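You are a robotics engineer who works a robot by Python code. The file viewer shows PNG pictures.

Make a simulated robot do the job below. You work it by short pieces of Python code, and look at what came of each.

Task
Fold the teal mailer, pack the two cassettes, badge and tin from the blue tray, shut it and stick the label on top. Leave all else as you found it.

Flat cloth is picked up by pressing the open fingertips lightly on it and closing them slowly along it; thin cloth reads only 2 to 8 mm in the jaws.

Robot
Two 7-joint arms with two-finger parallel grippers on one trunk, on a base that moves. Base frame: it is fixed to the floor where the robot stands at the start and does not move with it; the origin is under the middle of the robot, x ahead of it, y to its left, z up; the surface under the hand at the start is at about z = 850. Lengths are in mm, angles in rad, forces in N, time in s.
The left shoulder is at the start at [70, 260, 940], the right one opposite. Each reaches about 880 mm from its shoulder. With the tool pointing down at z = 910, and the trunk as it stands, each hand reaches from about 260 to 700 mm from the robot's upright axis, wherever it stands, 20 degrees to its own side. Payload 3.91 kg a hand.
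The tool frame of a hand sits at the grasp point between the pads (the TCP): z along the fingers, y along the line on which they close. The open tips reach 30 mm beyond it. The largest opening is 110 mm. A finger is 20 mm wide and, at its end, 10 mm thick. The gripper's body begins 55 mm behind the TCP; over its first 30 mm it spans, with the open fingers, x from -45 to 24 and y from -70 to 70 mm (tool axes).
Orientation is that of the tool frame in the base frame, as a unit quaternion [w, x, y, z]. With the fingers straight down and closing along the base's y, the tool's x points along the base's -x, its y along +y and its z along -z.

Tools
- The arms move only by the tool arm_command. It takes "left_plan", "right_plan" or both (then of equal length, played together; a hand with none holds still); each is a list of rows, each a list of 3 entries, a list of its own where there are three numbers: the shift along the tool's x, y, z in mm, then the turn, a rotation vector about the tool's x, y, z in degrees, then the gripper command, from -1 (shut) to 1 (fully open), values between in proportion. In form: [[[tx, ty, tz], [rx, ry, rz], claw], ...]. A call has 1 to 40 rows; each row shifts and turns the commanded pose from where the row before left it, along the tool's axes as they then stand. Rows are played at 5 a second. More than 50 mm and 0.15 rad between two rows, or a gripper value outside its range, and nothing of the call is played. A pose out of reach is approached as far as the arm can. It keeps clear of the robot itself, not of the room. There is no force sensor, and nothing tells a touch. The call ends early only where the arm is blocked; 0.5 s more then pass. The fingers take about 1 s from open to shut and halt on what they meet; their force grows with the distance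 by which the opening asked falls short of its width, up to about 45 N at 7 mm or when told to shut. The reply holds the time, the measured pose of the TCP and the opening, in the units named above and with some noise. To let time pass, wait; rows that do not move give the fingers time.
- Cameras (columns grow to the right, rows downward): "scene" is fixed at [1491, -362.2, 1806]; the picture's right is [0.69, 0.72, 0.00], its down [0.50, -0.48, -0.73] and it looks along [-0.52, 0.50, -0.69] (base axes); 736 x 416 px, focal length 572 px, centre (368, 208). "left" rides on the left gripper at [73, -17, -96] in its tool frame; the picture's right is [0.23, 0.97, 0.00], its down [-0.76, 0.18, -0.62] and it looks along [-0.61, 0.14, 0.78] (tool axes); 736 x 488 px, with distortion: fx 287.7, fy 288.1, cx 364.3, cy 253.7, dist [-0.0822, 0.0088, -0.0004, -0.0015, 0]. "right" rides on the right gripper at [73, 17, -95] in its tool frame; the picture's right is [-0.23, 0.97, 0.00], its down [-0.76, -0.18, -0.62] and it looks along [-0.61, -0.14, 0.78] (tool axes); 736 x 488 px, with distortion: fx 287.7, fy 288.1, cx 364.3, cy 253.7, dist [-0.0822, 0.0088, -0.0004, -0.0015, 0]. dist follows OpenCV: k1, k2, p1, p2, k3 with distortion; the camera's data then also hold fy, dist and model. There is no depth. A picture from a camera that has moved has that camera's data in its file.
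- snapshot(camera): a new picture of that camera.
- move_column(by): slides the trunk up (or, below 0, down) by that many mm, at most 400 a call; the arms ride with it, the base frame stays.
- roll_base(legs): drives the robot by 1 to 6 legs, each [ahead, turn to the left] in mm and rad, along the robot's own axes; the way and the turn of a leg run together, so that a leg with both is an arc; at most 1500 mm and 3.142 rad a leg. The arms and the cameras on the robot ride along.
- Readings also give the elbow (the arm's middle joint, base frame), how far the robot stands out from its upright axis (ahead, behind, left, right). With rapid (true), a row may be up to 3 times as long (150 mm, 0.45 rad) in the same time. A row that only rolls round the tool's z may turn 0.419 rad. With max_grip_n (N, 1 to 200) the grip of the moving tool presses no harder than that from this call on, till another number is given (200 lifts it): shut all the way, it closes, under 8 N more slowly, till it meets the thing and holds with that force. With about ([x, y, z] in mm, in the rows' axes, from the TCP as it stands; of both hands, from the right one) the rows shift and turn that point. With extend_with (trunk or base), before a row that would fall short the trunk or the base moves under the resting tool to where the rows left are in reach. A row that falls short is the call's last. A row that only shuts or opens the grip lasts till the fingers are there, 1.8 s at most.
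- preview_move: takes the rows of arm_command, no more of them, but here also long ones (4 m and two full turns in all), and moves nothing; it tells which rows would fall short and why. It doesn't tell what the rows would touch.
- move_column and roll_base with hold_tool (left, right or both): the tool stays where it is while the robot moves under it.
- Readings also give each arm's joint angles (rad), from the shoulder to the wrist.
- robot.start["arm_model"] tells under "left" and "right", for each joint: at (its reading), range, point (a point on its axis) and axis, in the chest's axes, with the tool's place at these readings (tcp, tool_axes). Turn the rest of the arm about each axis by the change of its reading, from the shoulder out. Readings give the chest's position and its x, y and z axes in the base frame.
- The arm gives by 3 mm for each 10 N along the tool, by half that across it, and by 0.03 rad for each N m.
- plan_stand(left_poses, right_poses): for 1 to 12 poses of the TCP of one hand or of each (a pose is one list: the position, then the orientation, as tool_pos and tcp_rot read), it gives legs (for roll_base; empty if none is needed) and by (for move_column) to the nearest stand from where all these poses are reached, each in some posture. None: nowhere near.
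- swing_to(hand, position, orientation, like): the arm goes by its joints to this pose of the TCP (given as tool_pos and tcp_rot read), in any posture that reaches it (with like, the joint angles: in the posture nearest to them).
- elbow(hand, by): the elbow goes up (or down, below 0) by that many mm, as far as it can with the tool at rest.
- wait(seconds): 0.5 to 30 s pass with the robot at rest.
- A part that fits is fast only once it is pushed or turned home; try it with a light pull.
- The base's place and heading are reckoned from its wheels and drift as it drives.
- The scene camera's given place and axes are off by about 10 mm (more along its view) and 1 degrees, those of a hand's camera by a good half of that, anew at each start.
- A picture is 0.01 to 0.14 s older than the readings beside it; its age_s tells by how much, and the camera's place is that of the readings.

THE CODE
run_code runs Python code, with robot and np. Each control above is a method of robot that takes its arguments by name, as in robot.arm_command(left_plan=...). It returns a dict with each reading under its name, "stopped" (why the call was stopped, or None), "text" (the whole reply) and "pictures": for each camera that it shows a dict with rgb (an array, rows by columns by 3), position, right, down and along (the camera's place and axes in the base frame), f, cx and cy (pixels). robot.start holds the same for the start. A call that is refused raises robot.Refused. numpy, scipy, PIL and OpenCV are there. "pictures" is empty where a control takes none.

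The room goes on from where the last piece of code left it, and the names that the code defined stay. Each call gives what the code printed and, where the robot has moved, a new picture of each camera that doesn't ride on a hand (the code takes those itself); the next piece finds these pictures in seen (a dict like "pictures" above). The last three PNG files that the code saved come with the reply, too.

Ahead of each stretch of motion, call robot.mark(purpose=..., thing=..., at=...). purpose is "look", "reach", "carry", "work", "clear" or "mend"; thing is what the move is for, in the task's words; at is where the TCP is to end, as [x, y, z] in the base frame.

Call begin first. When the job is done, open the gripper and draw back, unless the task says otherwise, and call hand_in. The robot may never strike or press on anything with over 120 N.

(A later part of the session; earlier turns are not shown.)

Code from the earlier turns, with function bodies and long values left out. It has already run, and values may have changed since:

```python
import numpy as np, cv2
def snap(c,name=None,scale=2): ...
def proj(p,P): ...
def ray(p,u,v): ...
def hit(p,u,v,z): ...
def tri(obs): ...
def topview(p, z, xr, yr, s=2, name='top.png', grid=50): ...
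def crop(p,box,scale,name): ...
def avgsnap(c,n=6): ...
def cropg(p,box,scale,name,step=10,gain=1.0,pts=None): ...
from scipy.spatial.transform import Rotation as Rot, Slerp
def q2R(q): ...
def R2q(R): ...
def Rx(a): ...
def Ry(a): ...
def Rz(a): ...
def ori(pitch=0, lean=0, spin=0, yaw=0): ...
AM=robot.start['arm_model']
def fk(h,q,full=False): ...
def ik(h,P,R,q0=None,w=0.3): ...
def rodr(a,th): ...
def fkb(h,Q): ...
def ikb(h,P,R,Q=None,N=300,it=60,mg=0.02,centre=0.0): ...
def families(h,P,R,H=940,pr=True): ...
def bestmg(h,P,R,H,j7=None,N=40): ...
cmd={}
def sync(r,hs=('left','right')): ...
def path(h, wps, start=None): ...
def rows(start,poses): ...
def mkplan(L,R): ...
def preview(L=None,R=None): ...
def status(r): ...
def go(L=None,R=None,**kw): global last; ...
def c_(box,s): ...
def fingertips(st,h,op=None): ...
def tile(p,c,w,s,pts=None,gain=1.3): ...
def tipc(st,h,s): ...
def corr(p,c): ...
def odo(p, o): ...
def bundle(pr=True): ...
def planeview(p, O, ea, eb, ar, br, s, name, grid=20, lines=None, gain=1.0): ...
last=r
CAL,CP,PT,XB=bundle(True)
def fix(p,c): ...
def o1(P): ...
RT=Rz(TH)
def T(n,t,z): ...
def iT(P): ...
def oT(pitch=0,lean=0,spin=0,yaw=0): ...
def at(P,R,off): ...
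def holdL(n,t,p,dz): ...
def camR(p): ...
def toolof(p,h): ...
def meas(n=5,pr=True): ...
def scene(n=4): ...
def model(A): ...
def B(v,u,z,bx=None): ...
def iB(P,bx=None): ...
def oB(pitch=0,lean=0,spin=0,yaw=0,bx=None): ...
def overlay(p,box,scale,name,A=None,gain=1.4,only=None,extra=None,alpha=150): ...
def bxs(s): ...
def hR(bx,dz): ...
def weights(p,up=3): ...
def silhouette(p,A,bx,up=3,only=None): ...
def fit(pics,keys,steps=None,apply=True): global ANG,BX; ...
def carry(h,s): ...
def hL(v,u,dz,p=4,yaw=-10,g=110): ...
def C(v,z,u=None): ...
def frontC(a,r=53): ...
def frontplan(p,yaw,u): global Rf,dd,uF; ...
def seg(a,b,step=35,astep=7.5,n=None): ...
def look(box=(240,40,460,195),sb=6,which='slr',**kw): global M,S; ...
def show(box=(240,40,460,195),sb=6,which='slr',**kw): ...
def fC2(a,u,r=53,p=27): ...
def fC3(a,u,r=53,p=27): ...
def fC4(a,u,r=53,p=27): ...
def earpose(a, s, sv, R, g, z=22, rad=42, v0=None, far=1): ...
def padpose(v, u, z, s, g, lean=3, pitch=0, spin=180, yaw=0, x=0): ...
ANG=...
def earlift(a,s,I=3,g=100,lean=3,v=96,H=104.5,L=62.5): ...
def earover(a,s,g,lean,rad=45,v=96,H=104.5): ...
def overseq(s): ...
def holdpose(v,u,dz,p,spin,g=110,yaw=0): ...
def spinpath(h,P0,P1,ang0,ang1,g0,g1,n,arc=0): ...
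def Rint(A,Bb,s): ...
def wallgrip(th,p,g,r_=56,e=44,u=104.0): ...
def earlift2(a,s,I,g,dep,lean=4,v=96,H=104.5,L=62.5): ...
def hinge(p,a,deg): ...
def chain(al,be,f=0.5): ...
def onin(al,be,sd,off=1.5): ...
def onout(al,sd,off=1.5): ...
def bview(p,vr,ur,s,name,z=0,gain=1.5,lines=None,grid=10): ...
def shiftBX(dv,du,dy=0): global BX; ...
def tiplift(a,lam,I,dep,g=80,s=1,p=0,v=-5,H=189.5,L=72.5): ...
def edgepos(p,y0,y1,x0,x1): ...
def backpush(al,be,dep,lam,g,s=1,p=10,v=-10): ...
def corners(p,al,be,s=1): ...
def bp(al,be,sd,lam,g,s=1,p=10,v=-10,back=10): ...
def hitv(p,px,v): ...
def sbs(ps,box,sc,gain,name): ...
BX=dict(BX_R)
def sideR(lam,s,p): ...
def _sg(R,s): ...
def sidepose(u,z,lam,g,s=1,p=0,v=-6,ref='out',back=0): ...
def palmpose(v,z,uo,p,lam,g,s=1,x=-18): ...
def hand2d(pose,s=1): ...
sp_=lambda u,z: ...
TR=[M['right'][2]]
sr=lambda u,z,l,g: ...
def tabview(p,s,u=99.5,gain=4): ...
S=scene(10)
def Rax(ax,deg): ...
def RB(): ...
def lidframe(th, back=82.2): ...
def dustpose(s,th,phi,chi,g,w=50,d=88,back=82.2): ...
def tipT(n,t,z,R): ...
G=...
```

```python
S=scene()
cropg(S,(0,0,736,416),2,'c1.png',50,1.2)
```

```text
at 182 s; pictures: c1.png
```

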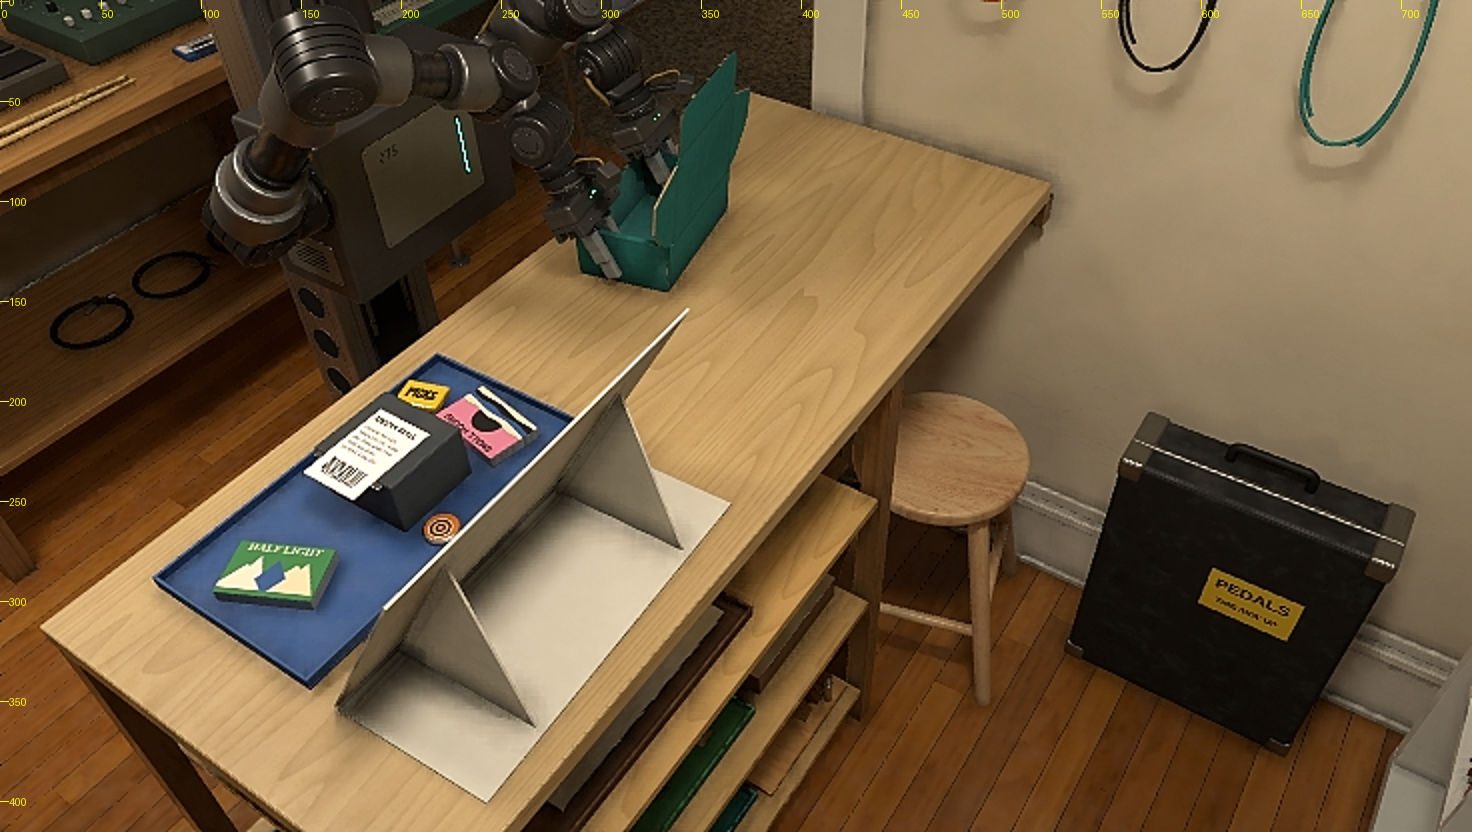

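```python
def toC(P,R,H=None):
    A=np.array(last['chest axes']);c=np.array(last['chest position'],float)
    if H is not None: c[2]=H
    return A@(np.array(P,float)-c),A@R
def mgn(h,P,R,H,j7=None,N=40):
    Pc,Rc=toC(P,R,H);return bestmg(h,Pc,Rc,0,j7,N)
# check
q=np.array([last['right_joint angles']]);p_,r_,_,_=fkb('right',q);print(p_,toC(last['right_tool_pos'],np.eye(3))[0])
print(np.round(AM['right']['range'],2).tolist());print(np.round(AM['left']['range'],2).tolist())
for k,v in G.items():
    print(k,[ (H,)+tuple(np.round([m[0],m[1][3],m[1][5],m[1][6]],2)) if m[1] is not None else (H,None) for H in (940,1040,1140,1240) for m in [mgn('right',v[0],v[1],H)]])
```

```text
[[495.41884186 -20.44425187 -43.75933665]] [495.70114 -19.06324 -44.24853]
[[-1.15, 2.97], [-0.4, 2.57], [-2.57, 2.57], [0.03, 2.51], [-1.47, 1.47], [-2.01, 2.01], [-3.0, 3.0]]
[[-1.15, 2.97], [-0.4, 2.57], [-2.57, 2.57], [0.03, 2.51], [-1.47, 1.47], [-2.01, 2.01], [-3.0, 3.0]]
pink [(940, np.float64(0.17), np.float64(1.56), np.float64(0.69), np.float64(-0.51)), (1040, np.float64(0.26), np.float64(1.66), np.float64(0.45), np.float64(-0.42)), (1140, np.float64(0.33), np.float64(1.66), np.float64(0.26), np.float64(-0.41)), (1240, np.float64(0.37), np.float64(1.55), np.float64(0.09), np.float64(-0.49))]
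green [(940, None), (1040, np.float64(0.06), np.float64(1.02), np.float64(0.52), np.float64(-2.0)), (1140, np.float64(0.21), np.float64(1.07), np.float64(0.39), np.float64(-1.92)), (1240, np.float64(0.34), np.float64(0.97), np.float64(0.31), np.float64(-1.94))]
tin [(940, np.float64(0.2), np.float64(2.03), np.float64(0.62), np.float64(-0.75)), (1040, np.float64(0.26), np.float64(2.12), np.float64(0.35), np.float64(-0.68)), (1140, np.float64(0.3), np.float64(2.11), np.float64(0.11), np.float64(-0.68)), (1240, np.float64(0.38), np.float64(1.99), np.float64(-0.1), np.float64(-0.77))]
badge [(940, np.float64(0.03), np.float64(0.86), np.float64(0.78), np.float64(-1.39)), (1040, np.float64(0.19), np.float64(1.07), np.float64(0.55), np.float64(-1.19)), (1140, np.float64(0.3), np.float64(1.1), np.float64(0.39), np.float64(-1.14)), (1240, np.float64(0.37), np.float64(1.0), np.float64(0.32), np.float64(-1.16))]
place [(940, np.float64(0.12), np.float64(1.23), np.float64(0.8), np.float64(1.32)), (1040, np.float64(0.14), np.float64(1.34), np.float64(0.54), np.float64(1.41)), (1140, np.float64(0.15), np.float64(1.3), np.float64(0.27), np.float64(1.37)), (1240, np.float64(0.13), np.float64(1.16), np.float64(0.03), np.float64(1.24))]
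over [(940, np.float64(0.04), np.float64(1.25), np.float64(1.29), np.float64(1.96)), (1040, np.float64(0.12), np.float64(1.2), np.float64(0.77), np.float64(1.27)), (1140, np.float64(0.15), np.float64(1.32), np.float64(0.51), np.float64(1.39)), (1240, np.float64(0.15), np.float64(1.3), np.float64(0.27), np.float64(1.36))]
dust0 [(940, np.float64(0.05), np.float64(0.46), np.float64(1.96), np.float64(-0.29)), (1040, np.float64(0.24), np.float64(0.85), np.float64(1.32), np.float64(-2.28)), (1140, np.float64(0.42), np.float64(1.07), np.float64(0.97), np.float64(-2.14)), (1240, np.float64(0.48), np.float64(1.13), np.float64(0.76), np.float64(-2.13))]
dust0up [(940, np.float64(0.05), np.float64(0.58), np.float64(1.8), np.float64(-0.88)), (1040, np.float64(0.1), np.float64(0.85), np.float64(1.46), np.float64(-2.11)), (1140, np.float64(0.36), np.float64(1.01), np.float64(1.09), np.float64(-2.18)), (1240, np.float64(0.33), np.float64(1.16), np.float64(0.9), np.float64(-2.03))]
dust1 [(940, np.float64(0.18), np.float64(1.1), np.float64(0.99), np.float64(-0.37)), (1040, np.float64(0.3), np.float64(1.42), np.float64(0.66), np.float64(-0.08)), (1140, np.float64(0.32), np.float64(1.58), np.float64(0.42), np.float64(0.06)), (1240, np.float64(0.32), np.float64(1.61), np.float64(0.17), np.float64(0.08))]
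dust2 [(940, np.float64(0.38), np.float64(2.12), np.float64(0.05), np.float64(0.39)), (1040, np.float64(0.27), np.float64(2.25), np.float64(-0.23), np.float64(0.56)), (1140, np.float64(0.25), np.float64(2.27), np.float64(-0.5), np.float64(0.7)), (1240, np.float64(0.19), np.float64(2.17), np.float64(-0.73), np.float64(0.75))]
at 182 s; pictures: none, as the robot has not moved
```

```python
robot.mark(purpose="clear",thing="teal mailer",at=[427,379,1116])
r=robot.move_column(by=220);last=r;print(r['stopped']);sync(r);status(r)
S=scene();M=meas()
fit([S,M['left'][2],M['right'][2]],['n','t','yaw','front','back','lid'])
show()
```

```text
None
left [ 333.5  568.7 1115.6] err [0. 0. 0.] rot [0. 0. 0.] open 24.6 q [ 2.58  0.36 -2.1   2.32 -1.09  0.21  0.46]
right [ 426.8  380.1 1115.7] err [0. 0. 0.] rot [0. 0. 0.] open 24.2 q [ 2.47  0.06 -2.04  1.96 -0.91  0.24  0.14]
t 185.2 stopped None chest [-58.6, 278.3, 1158.0]
left T [ 453.9  479.3 1115.3] err [-0.56  1.65 -0.31] rot [-0.14 -0.04  0.07]
right T [ 503.   270.6 1115.1] err [ 0.8  -2.12 -0.63] rot [0.04 0.07 0.07]
{'n': np.float64(495.9), 't': np.float64(379.0), 'yaw': np.float64(12.1), 'front': np.float64(87.4), 'back': np.float64(83.4), 'lid': np.float64(0.9)}
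at 185 s; pictures: scene, c1.png, left.png, right.png
```

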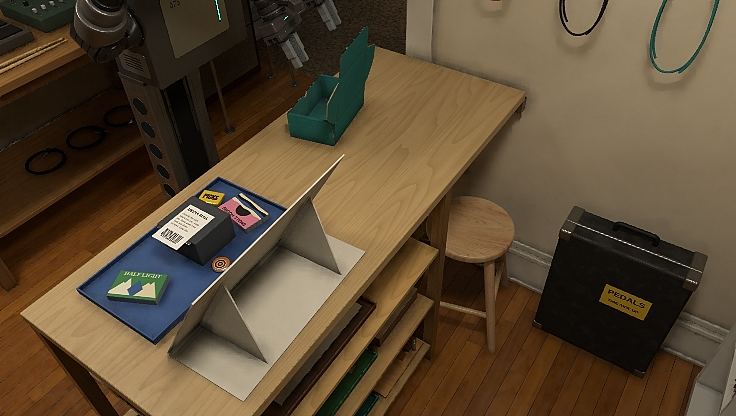

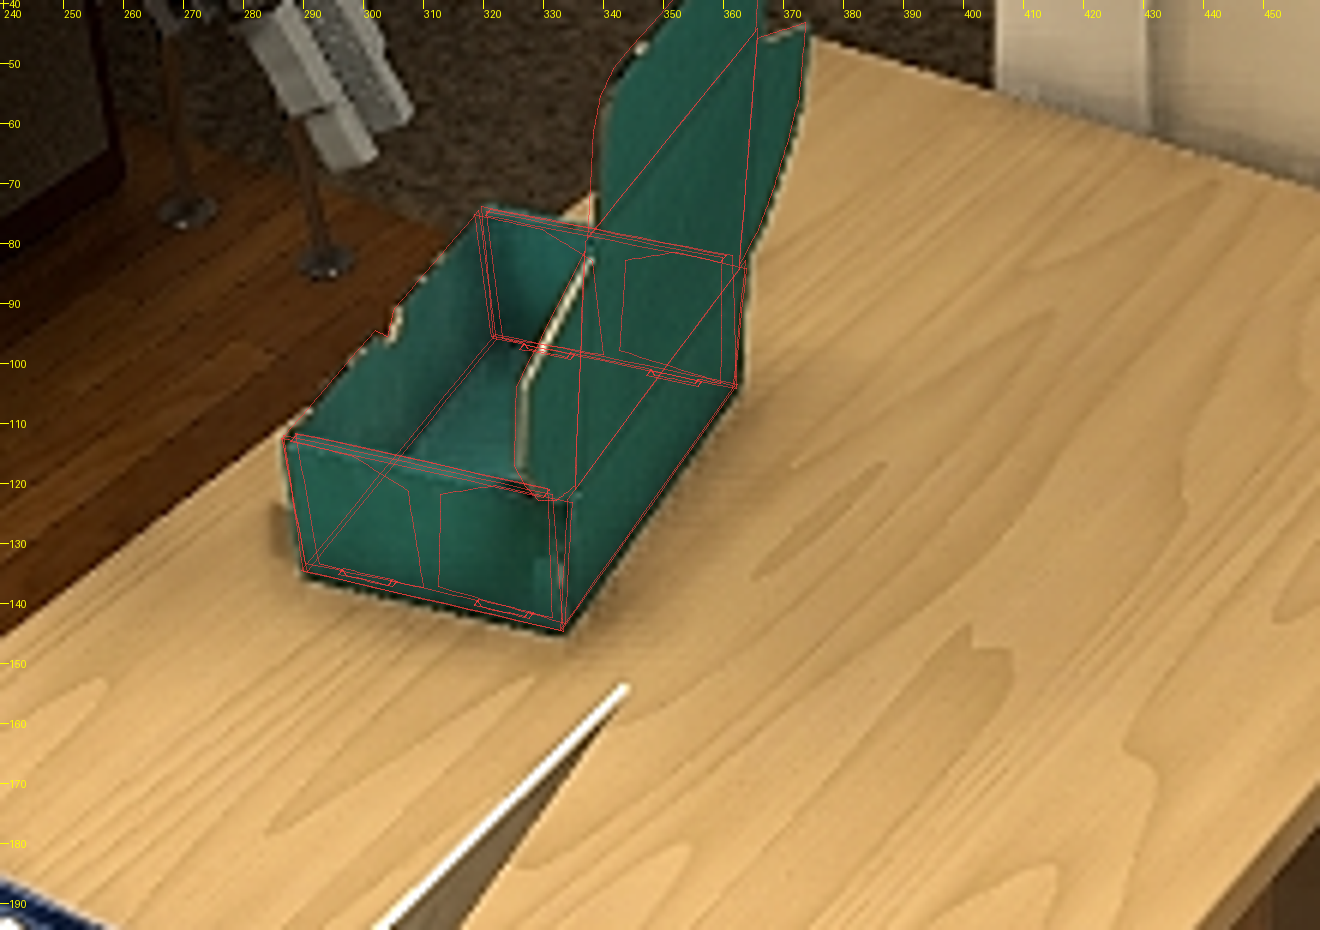

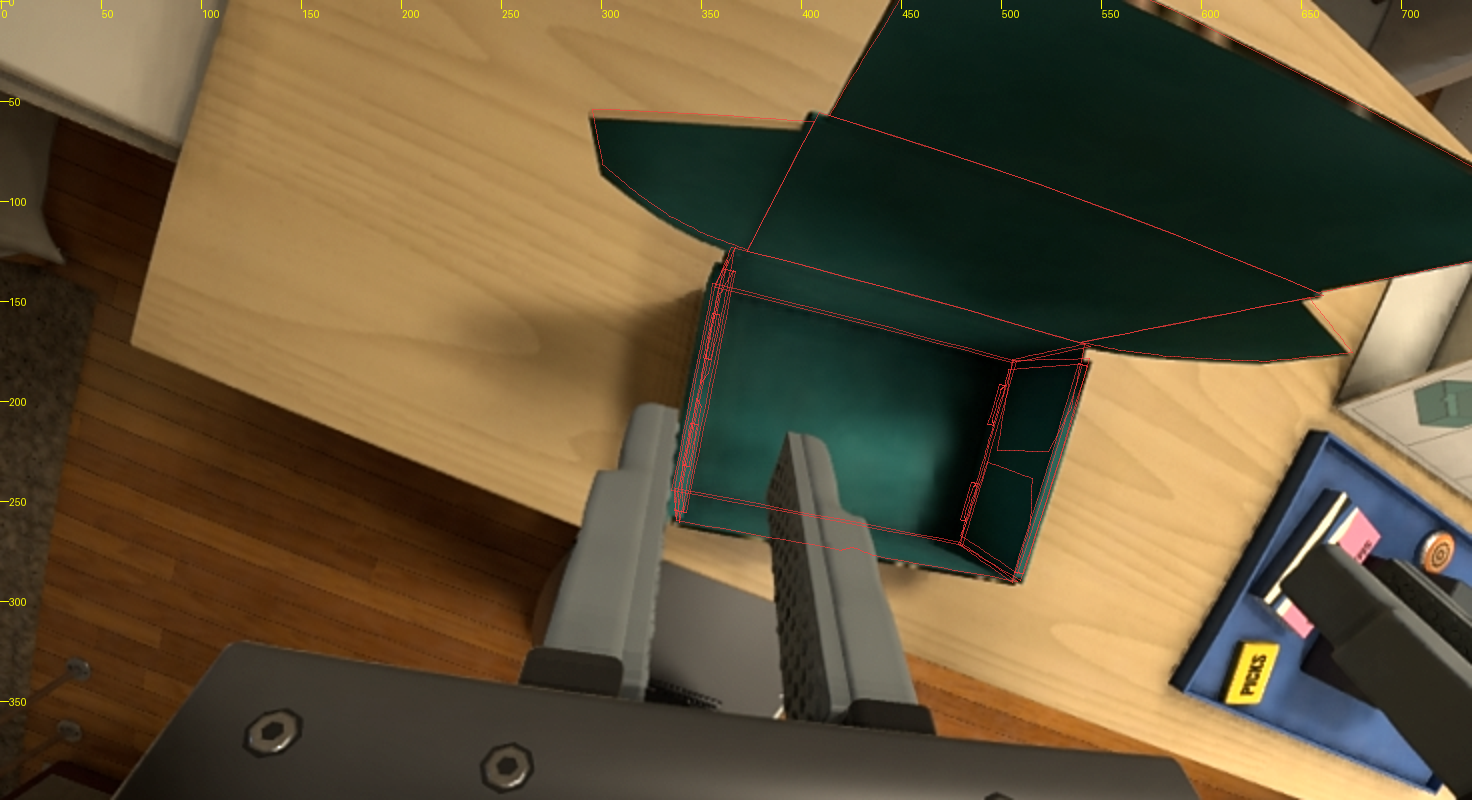

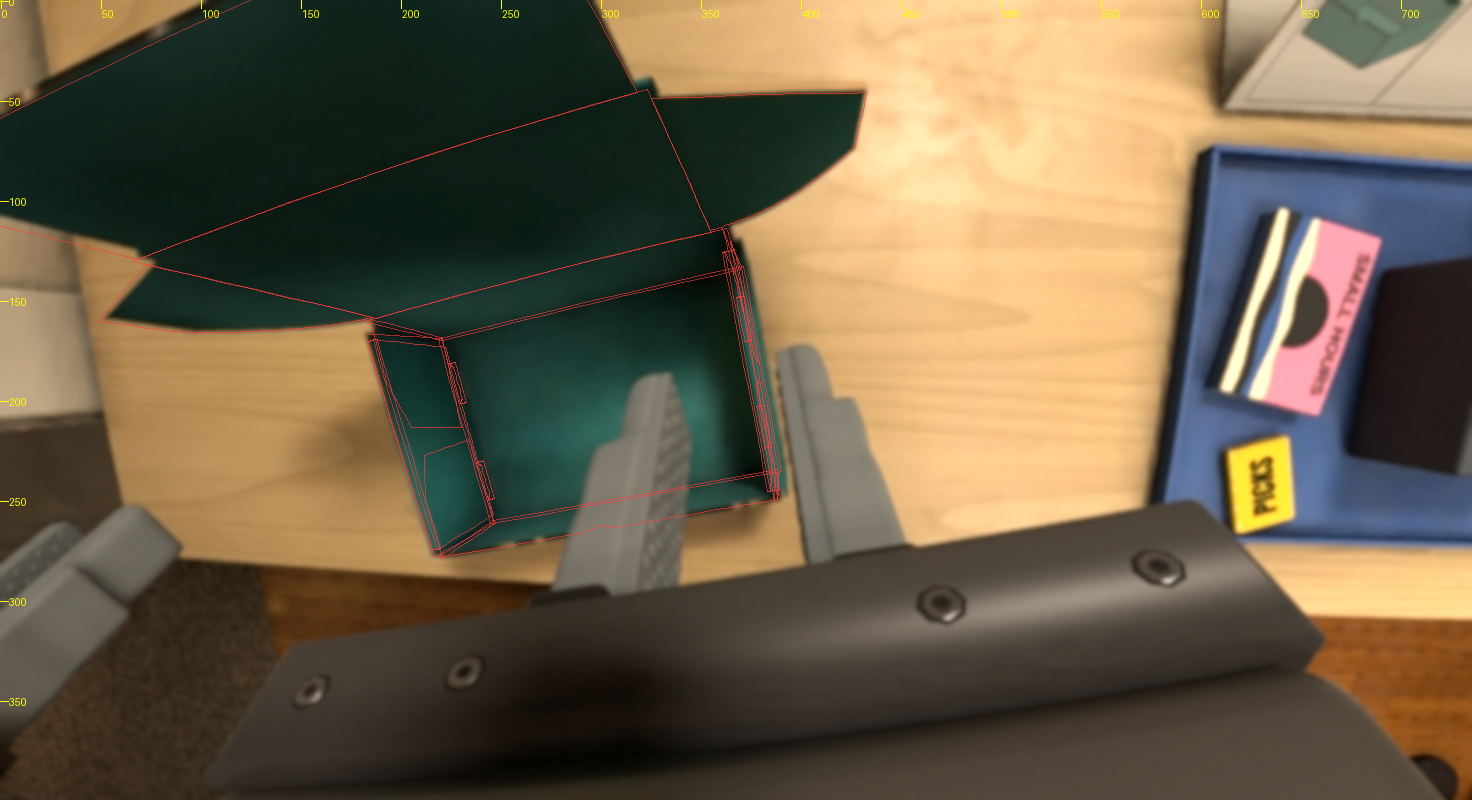

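```python
pl=fix(avgsnap('left',10),'left');pr=fix(avgsnap('right',10),'right')
cropg(pl,(320,110,560,310),6,'left.png',10,3.0)
cropg(pr,(170,100,410,300),6,'right.png',10,3.0)
```

```text
at 185 s; pictures: left.png, right.png
```

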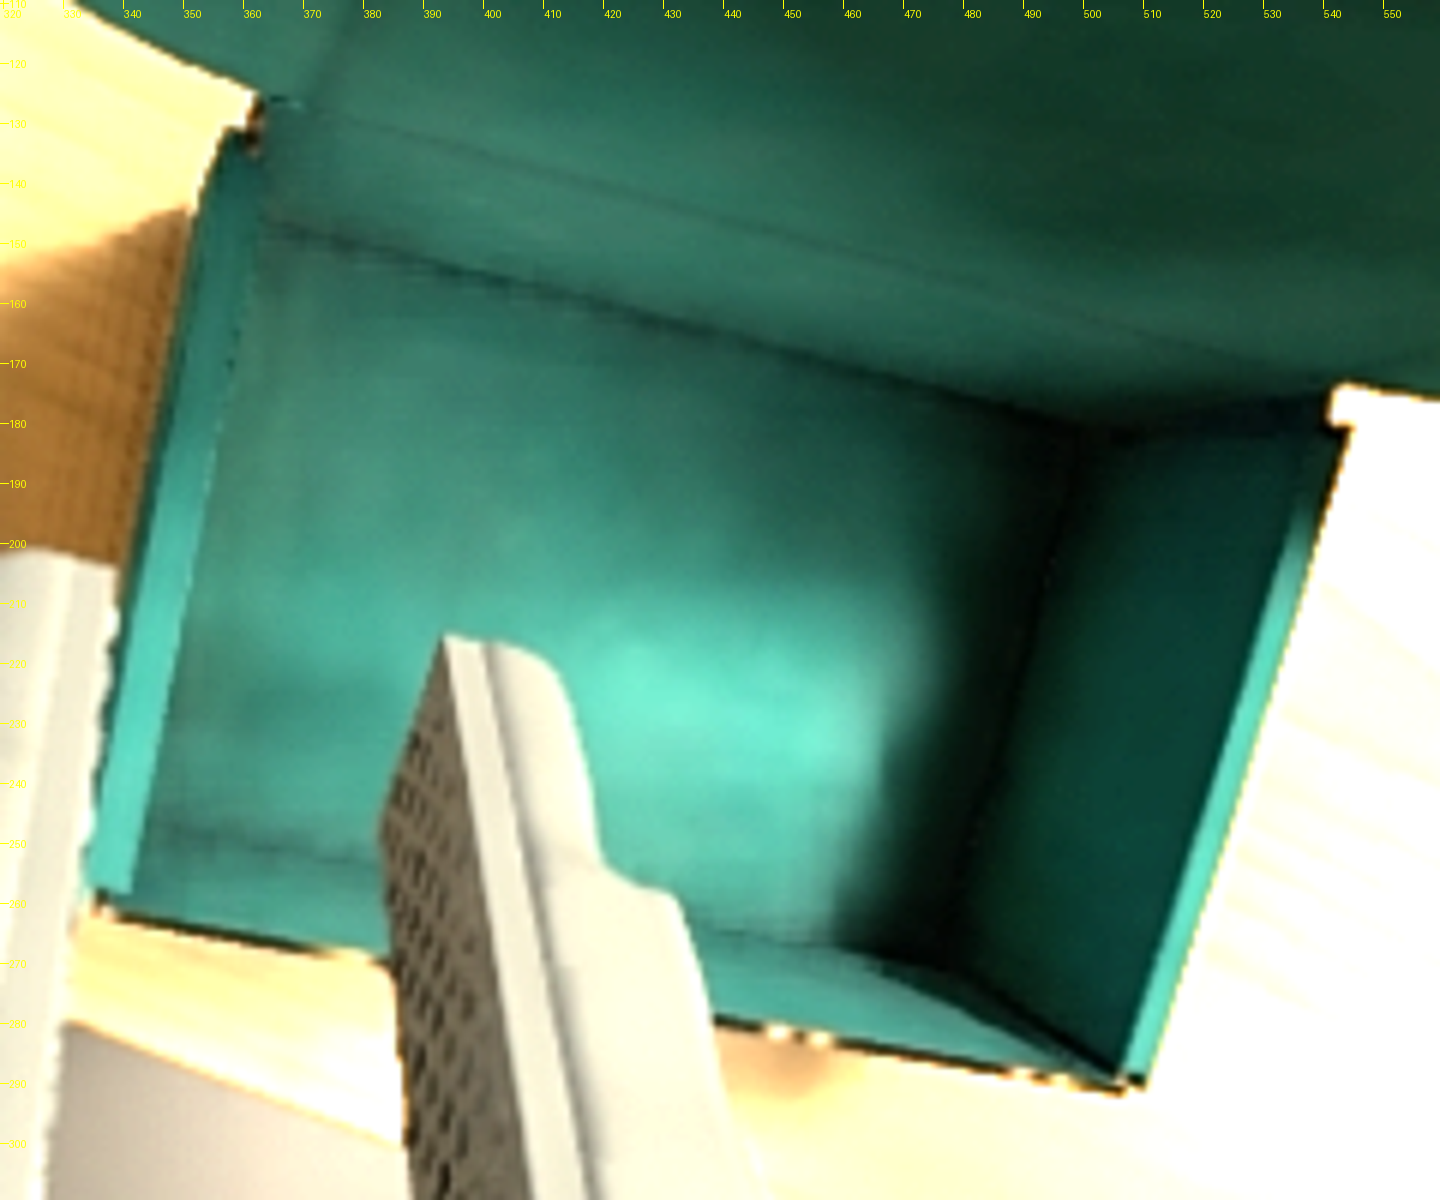

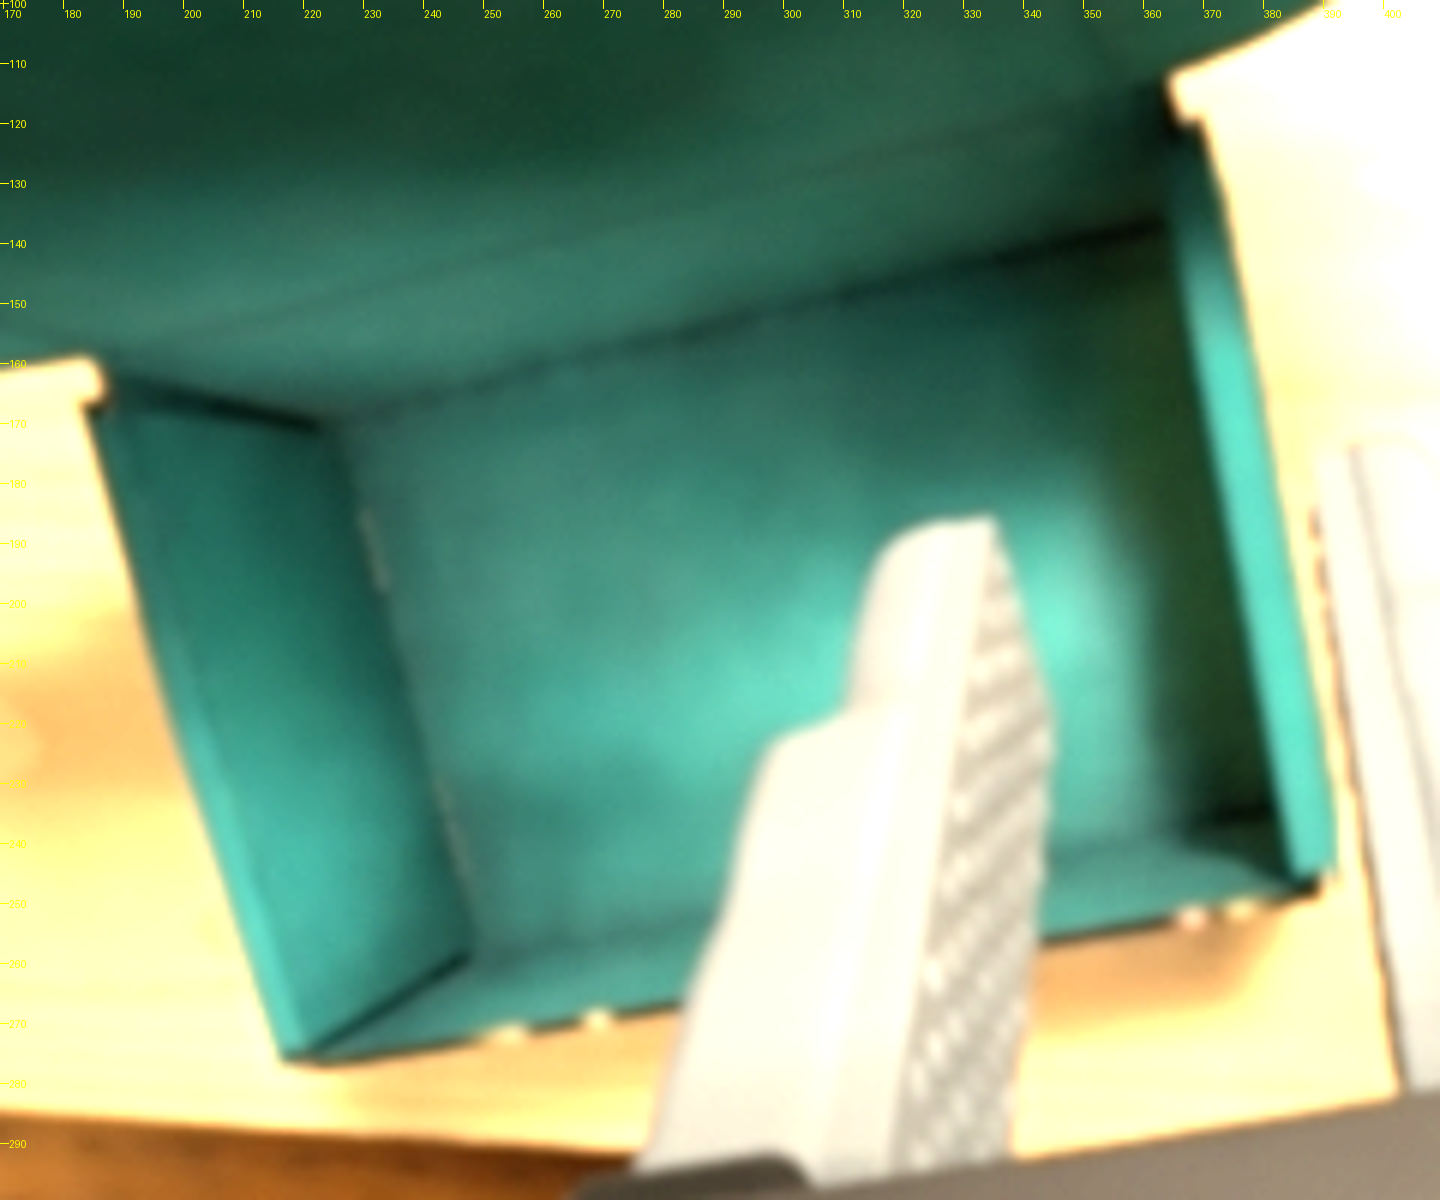

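```python
def tview(p,nr,tr,s,name,z,gain=1.0,lines=None,grid=10):
    O=T(0,0,z);planeview(p,O,T(1,0,z)-O,T(0,1,z)-O,nr,tr,s,name,grid,lines,gain)
def rect(n,t,a,b,deg):
    c,s=np.cos(np.radians(deg)),np.sin(np.radians(deg))
    return [(n+x*c-y*s,t+x*s+y*c) for x,y in[(a/2,b/2),(a/2,-b/2),(-a/2,-b/2),(-a/2,b/2),(a/2,b/2)]]
tview(pr,(410,680),(-200,40),4,'right.png',870.5,lines=[rect(567,-52,109,69,-10.5),rect(458.5,-54.3,58,40.5,18.4)])
tview(S,(410,680),(-200,40),4,'c1.png',870.5,lines=[rect(567,-52,109,69,-10.5),rect(458.5,-54.3,58,40.5,18.4)])
th0=-(90-ANG['back']-ANG['lid']);print(th0)
P,R,g=dustpose(1,th0,0,20,30,back=ANG['back']);parkL=(at(P,R,[0,0,65]),R,30)
Rp=oT(0,0,180,-10.5);hov=(tipT(561,-51,945,Rp),Rp,84)
Rr=seg(cmd['right'],hov,n=11);Ll=seg(cmd['left'],parkL,n=12)
print(len(Rr),len(Ll),iB(parkL[0]))
preview(Ll,Rr);
```

```text
-5.744586608543032
11 12 [ 93.15515336 179.49191362 249.67493631]
every row is in reach
at 185 s; pictures: scene, right.png, c1.png
```

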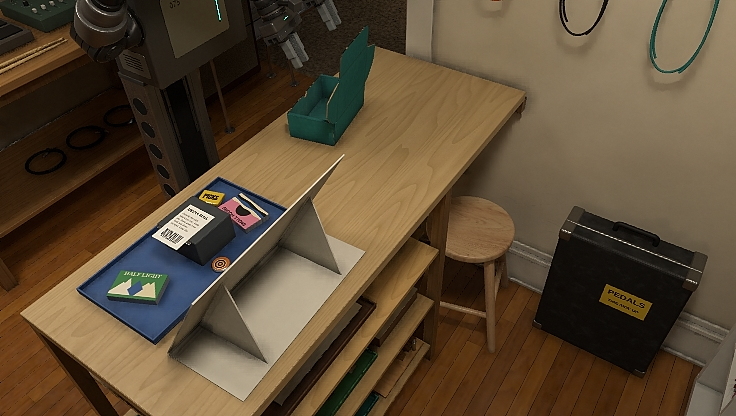

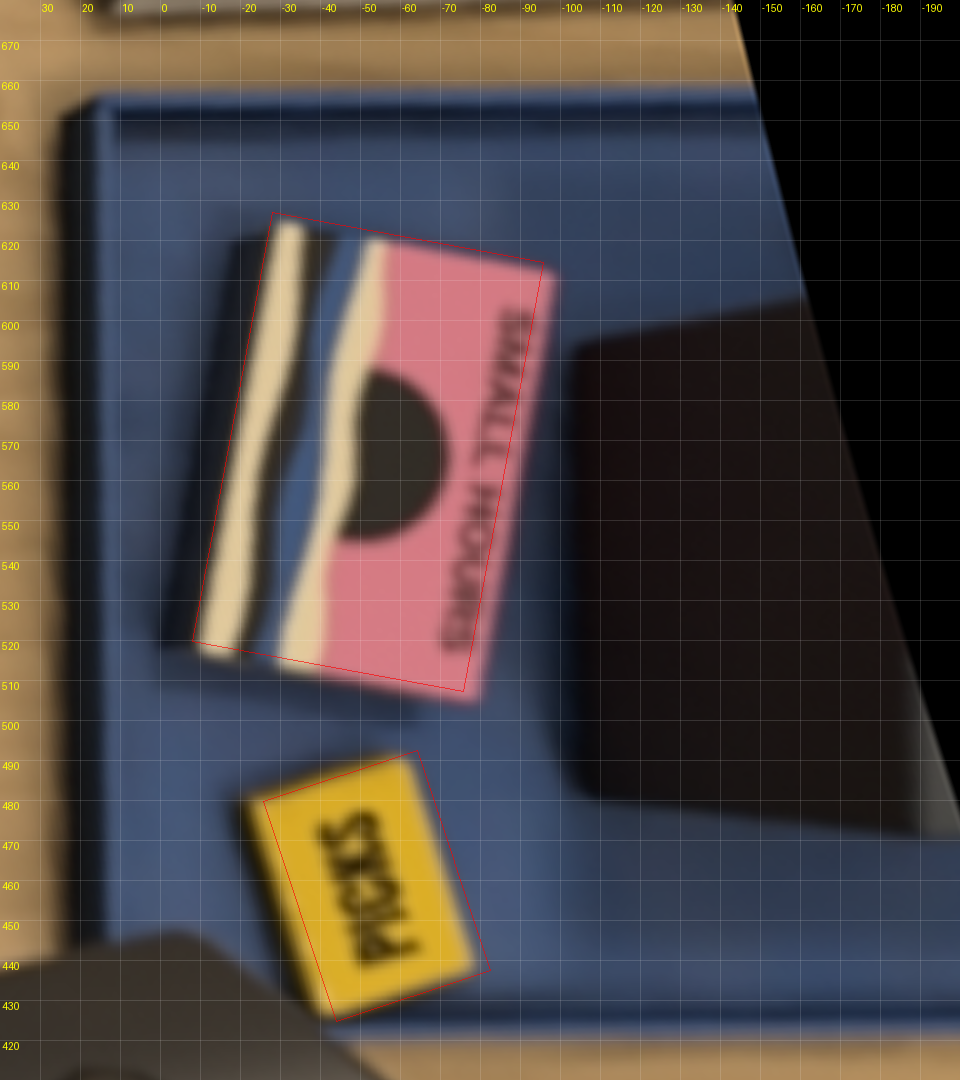

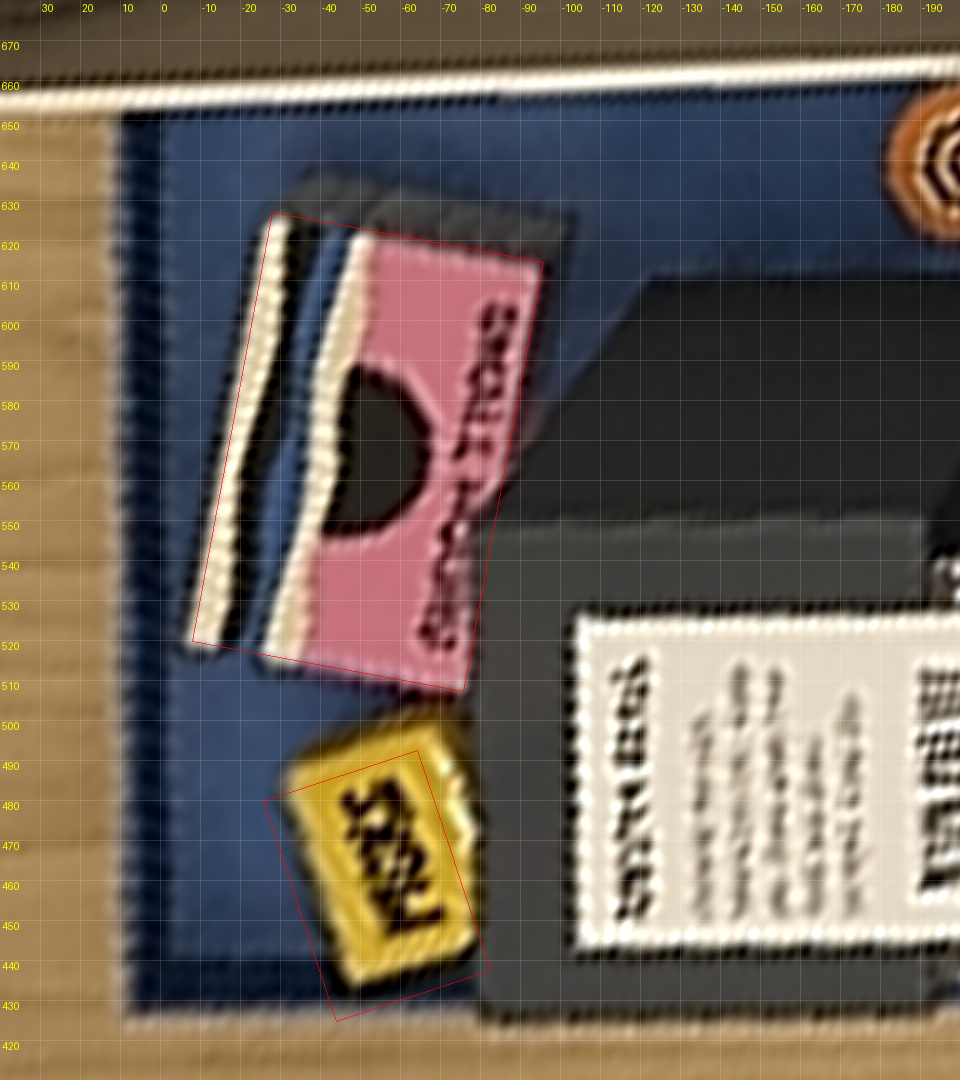

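```python
robot.mark(purpose="reach",thing="pink cassette",at=list(map(float,tipT(561,-51,856,Rp))))
go(Ll,Rr,max_grip_n=200)
M=meas();p=M['right'][2]
tview(p,(410,680),(-200,40),4,'c1.png',870.5,lines=[rect(567,-52,109,69,-10.5),rect(458.5,-54.3,58,40.5,18.4)])
cropg(p,(0,0,736,488),2,'right.png',50,1.0)
show(which='l')
```

```text
left [ 404.8  684.2 1103.6] err [0.7 0.  0.4] rot [-0.2  0.   0.1] open 29.7 q [ 2.31  0.66 -2.22  1.6  -1.06  0.81 -1.91]
right [556.7  77.  977.4] err [-1.1 -1.3  2.4] rot [ 0.  -0.1  0.1] open 84.0 q [ 2.11  0.65 -2.25  1.68 -1.2   0.38 -0.41]
t 188.5 stopped None chest [-58.1, 277.5, 1159.4]
left T [ 549.3  573.5 1104.2] err [-0.17 -0.49  1.01] rot [-0.08  0.13  0.22]
right T [560.5 -52.2 977.5] err [-0.48 -1.2   2.5 ] rot [-0.15 -0.19 -0.23]
at 189 s; pictures: scene, c1.png, right.png, left.png
```

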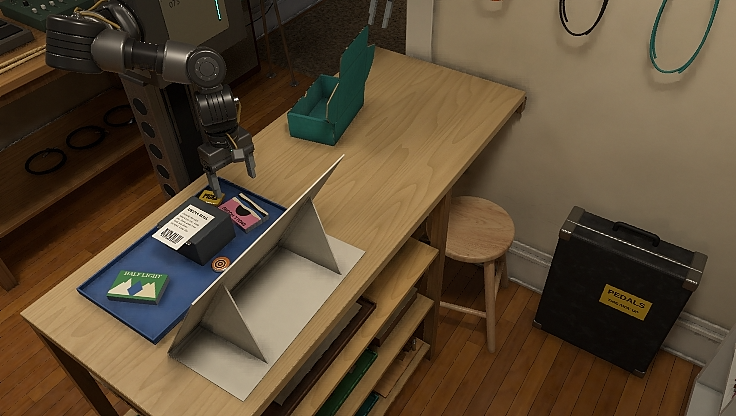

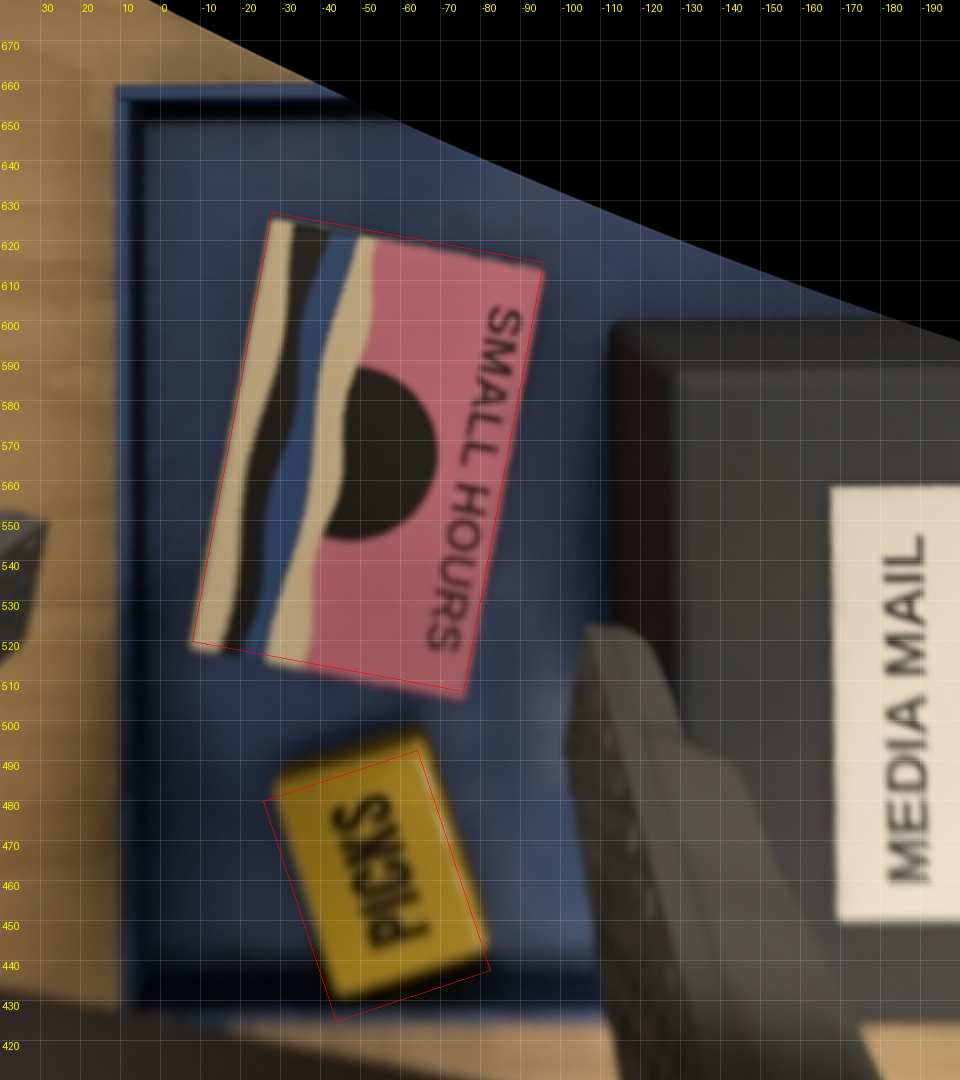

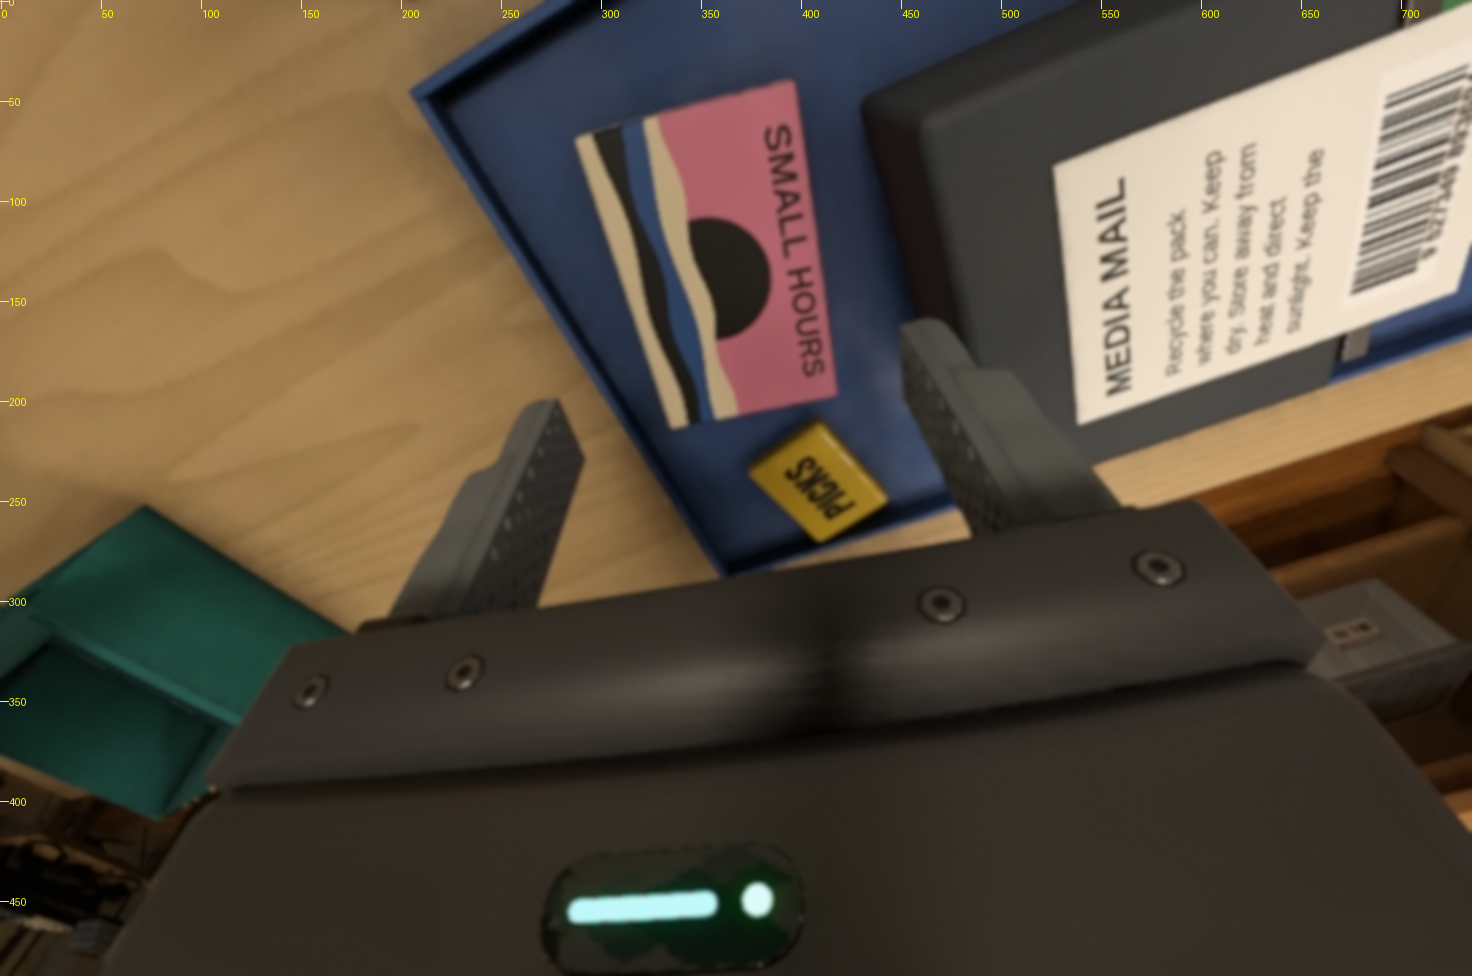

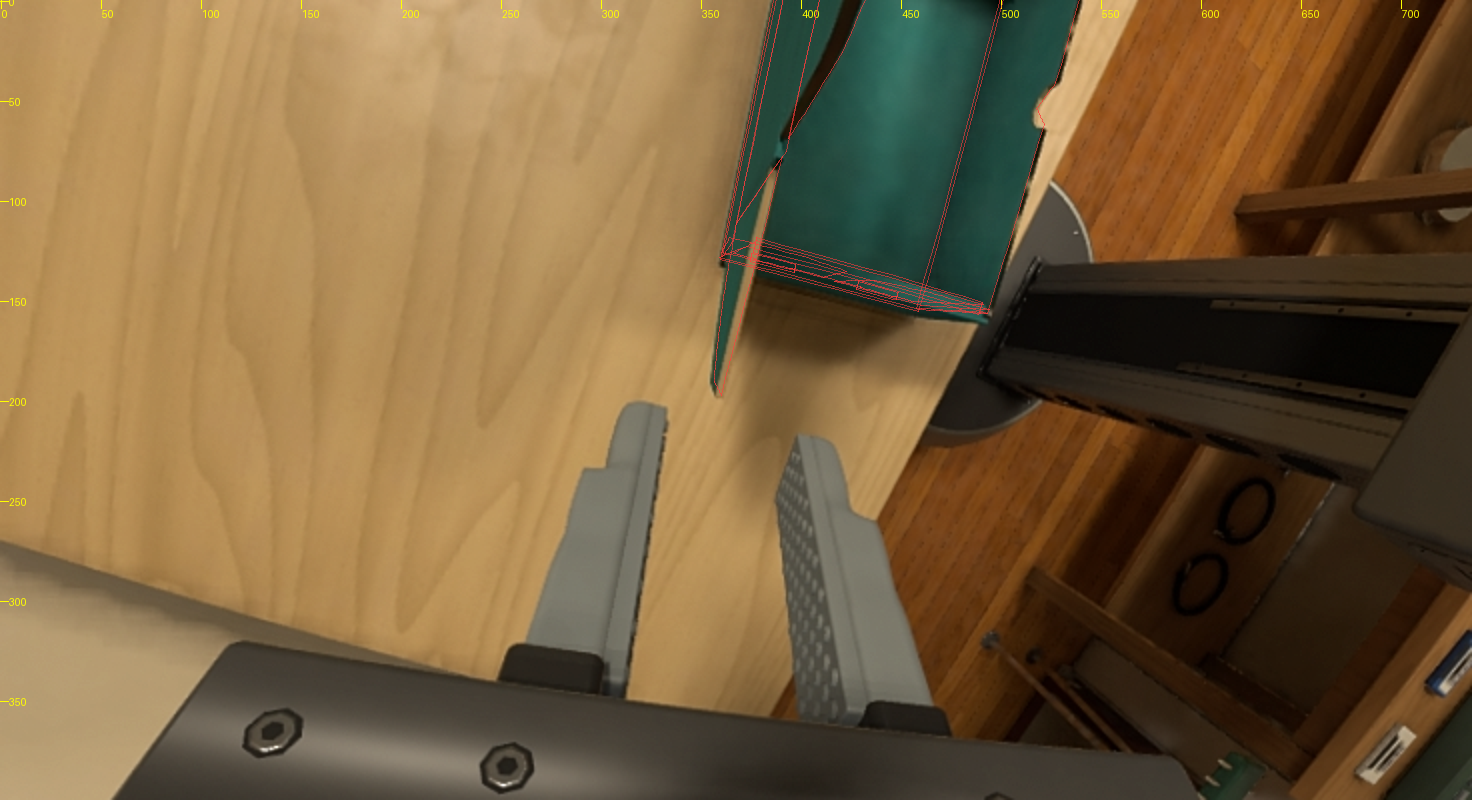

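```python
def curve(start,wps,step=35,astep=7.5,rad=40,v0=0.5,v1=0.3):
    # rounded path through (P,R,g) way points, slower at both ends
    W=[start]
    for w in wps: W.append(tuple(W[-1][i] if w[i] is None else (np.array(w[i],float) if i==0 else w[i]) for i in range(3)))
    def lerp(a,b,s): return (a[0]+(b[0]-a[0])*s,Rint(a[1],b[1],s),a[2]+(b[2]-a[2])*s)
    D=[W[0]]
    for i in range(1,len(W)):
        if i==len(W)-1: a=D[-1];D+=[lerp(a,W[i],s) for s in np.linspace(0,1,61)[1:]];break
        l0=np.linalg.norm(W[i][0]-W[i-1][0]);l1=np.linalg.norm(W[i+1][0]-W[i][0]);rr=wps[i-1][3] if len(wps[i-1])>3 else rad
        A=lerp(W[i],W[i-1],min(0.5,rr/max(l0,1e-6)));C=lerp(W[i],W[i+1],min(0.5,rr/max(l1,1e-6)));a=D[-1]
        D+=[lerp(a,A,s) for s in np.linspace(0,1,41)[1:]]
        D+=[lerp(lerp(A,W[i],s),lerp(W[i],C,s),s) for s in np.linspace(0,1,31)[1:]]
    c=np.array([0]+[max(np.linalg.norm(b[0]-a[0])/step,np.degrees(Rot.from_matrix(a[1].T@b[1]).magnitude())/astep,abs(b[2]-a[2])/25) for a,b in zip(D[:-1],D[1:])]).cumsum()
    L=c[-1];sp=np.minimum(1,np.minimum(v0+0.5*c,v1+0.45*(L-c)))
    tt=np.r_[0,(np.diff(c)/(0.5*(sp[1:]+sp[:-1]))).cumsum()];n=max(1,int(np.ceil(tt[-1])));out=[]
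    for x in np.linspace(0,tt[-1],n+1)[1:]:
        j=min(max(np.searchsorted(tt,x),1),len(tt)-1);s=(x-tt[j-1])/max(tt[j]-tt[j-1],1e-9);out.append(lerp(D[j-1],D[j],float(np.clip(s,0,1))))
    out[-1]=W[-1];return out
gp=(tipT(563,-50.4,855.5,Rp),Rp,80)
Rr=curve(cmd['right'],[(tipT(563,-50.4,925,Rp),Rp,80),gp],step=25)
print([iT(x[0]).round(0).tolist() for x in Rr])
go(R=Rr)
go(R=[(gp[0],gp[1],0)],max_grip_n=15)
M=meas();p=M['right'][2];cropg(p,(0,0,736,488),2,'right.png',50,1.0)
```

```text
[[562.0, -51.0, 962.0], [563.0, -50.0, 942.0], [563.0, -50.0, 921.0], [563.0, -50.0, 905.0], [563.0, -50.0, 893.0], [563.0, -50.0, 886.0]]
left [ 405.2  684.  1103.4] err [ 1.1 -0.2  0.2] rot [-0.   0.1  0.1] open 29.7 q [ 2.31  0.66 -2.22  1.6  -1.06  0.8  -1.91]
right [559.5  77.6 884.6] err [-0.2 -1.7 -0.9] rot [ 0.  -0.1  0.1] open 80.3 q [ 1.88  0.67 -2.19  1.65 -1.13  0.21 -0.42]
t 190.1 stopped None chest [-58.7, 276.2, 1162.9]
left [ 405.   683.9 1103.6] err [ 0.9 -0.3  0.4] rot [-0.   0.1  0.1] open 29.7 q [ 2.31  0.66 -2.22  1.6  -1.06  0.8  -1.91]
right [559.3  78.3 886.9] err [-0.4 -1.   1.4] rot [ 0.  -0.1  0.1] open 69.4 q [ 1.88  0.67 -2.19  1.65 -1.14  0.21 -0.42]
t 191.5 stopped None chest [-58.9, 276.2, 1162.9]
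left T [ 549.3  573.1 1104.2] err [-0.14 -0.86  1.01] rot [-0.07  0.12  0.22]
right T [562.5 -51.5 885.3] err [-0.5  -1.15 -0.22] rot [-0.12 -0.13 -0.12]
at 192 s; pictures: scene, right.png
```

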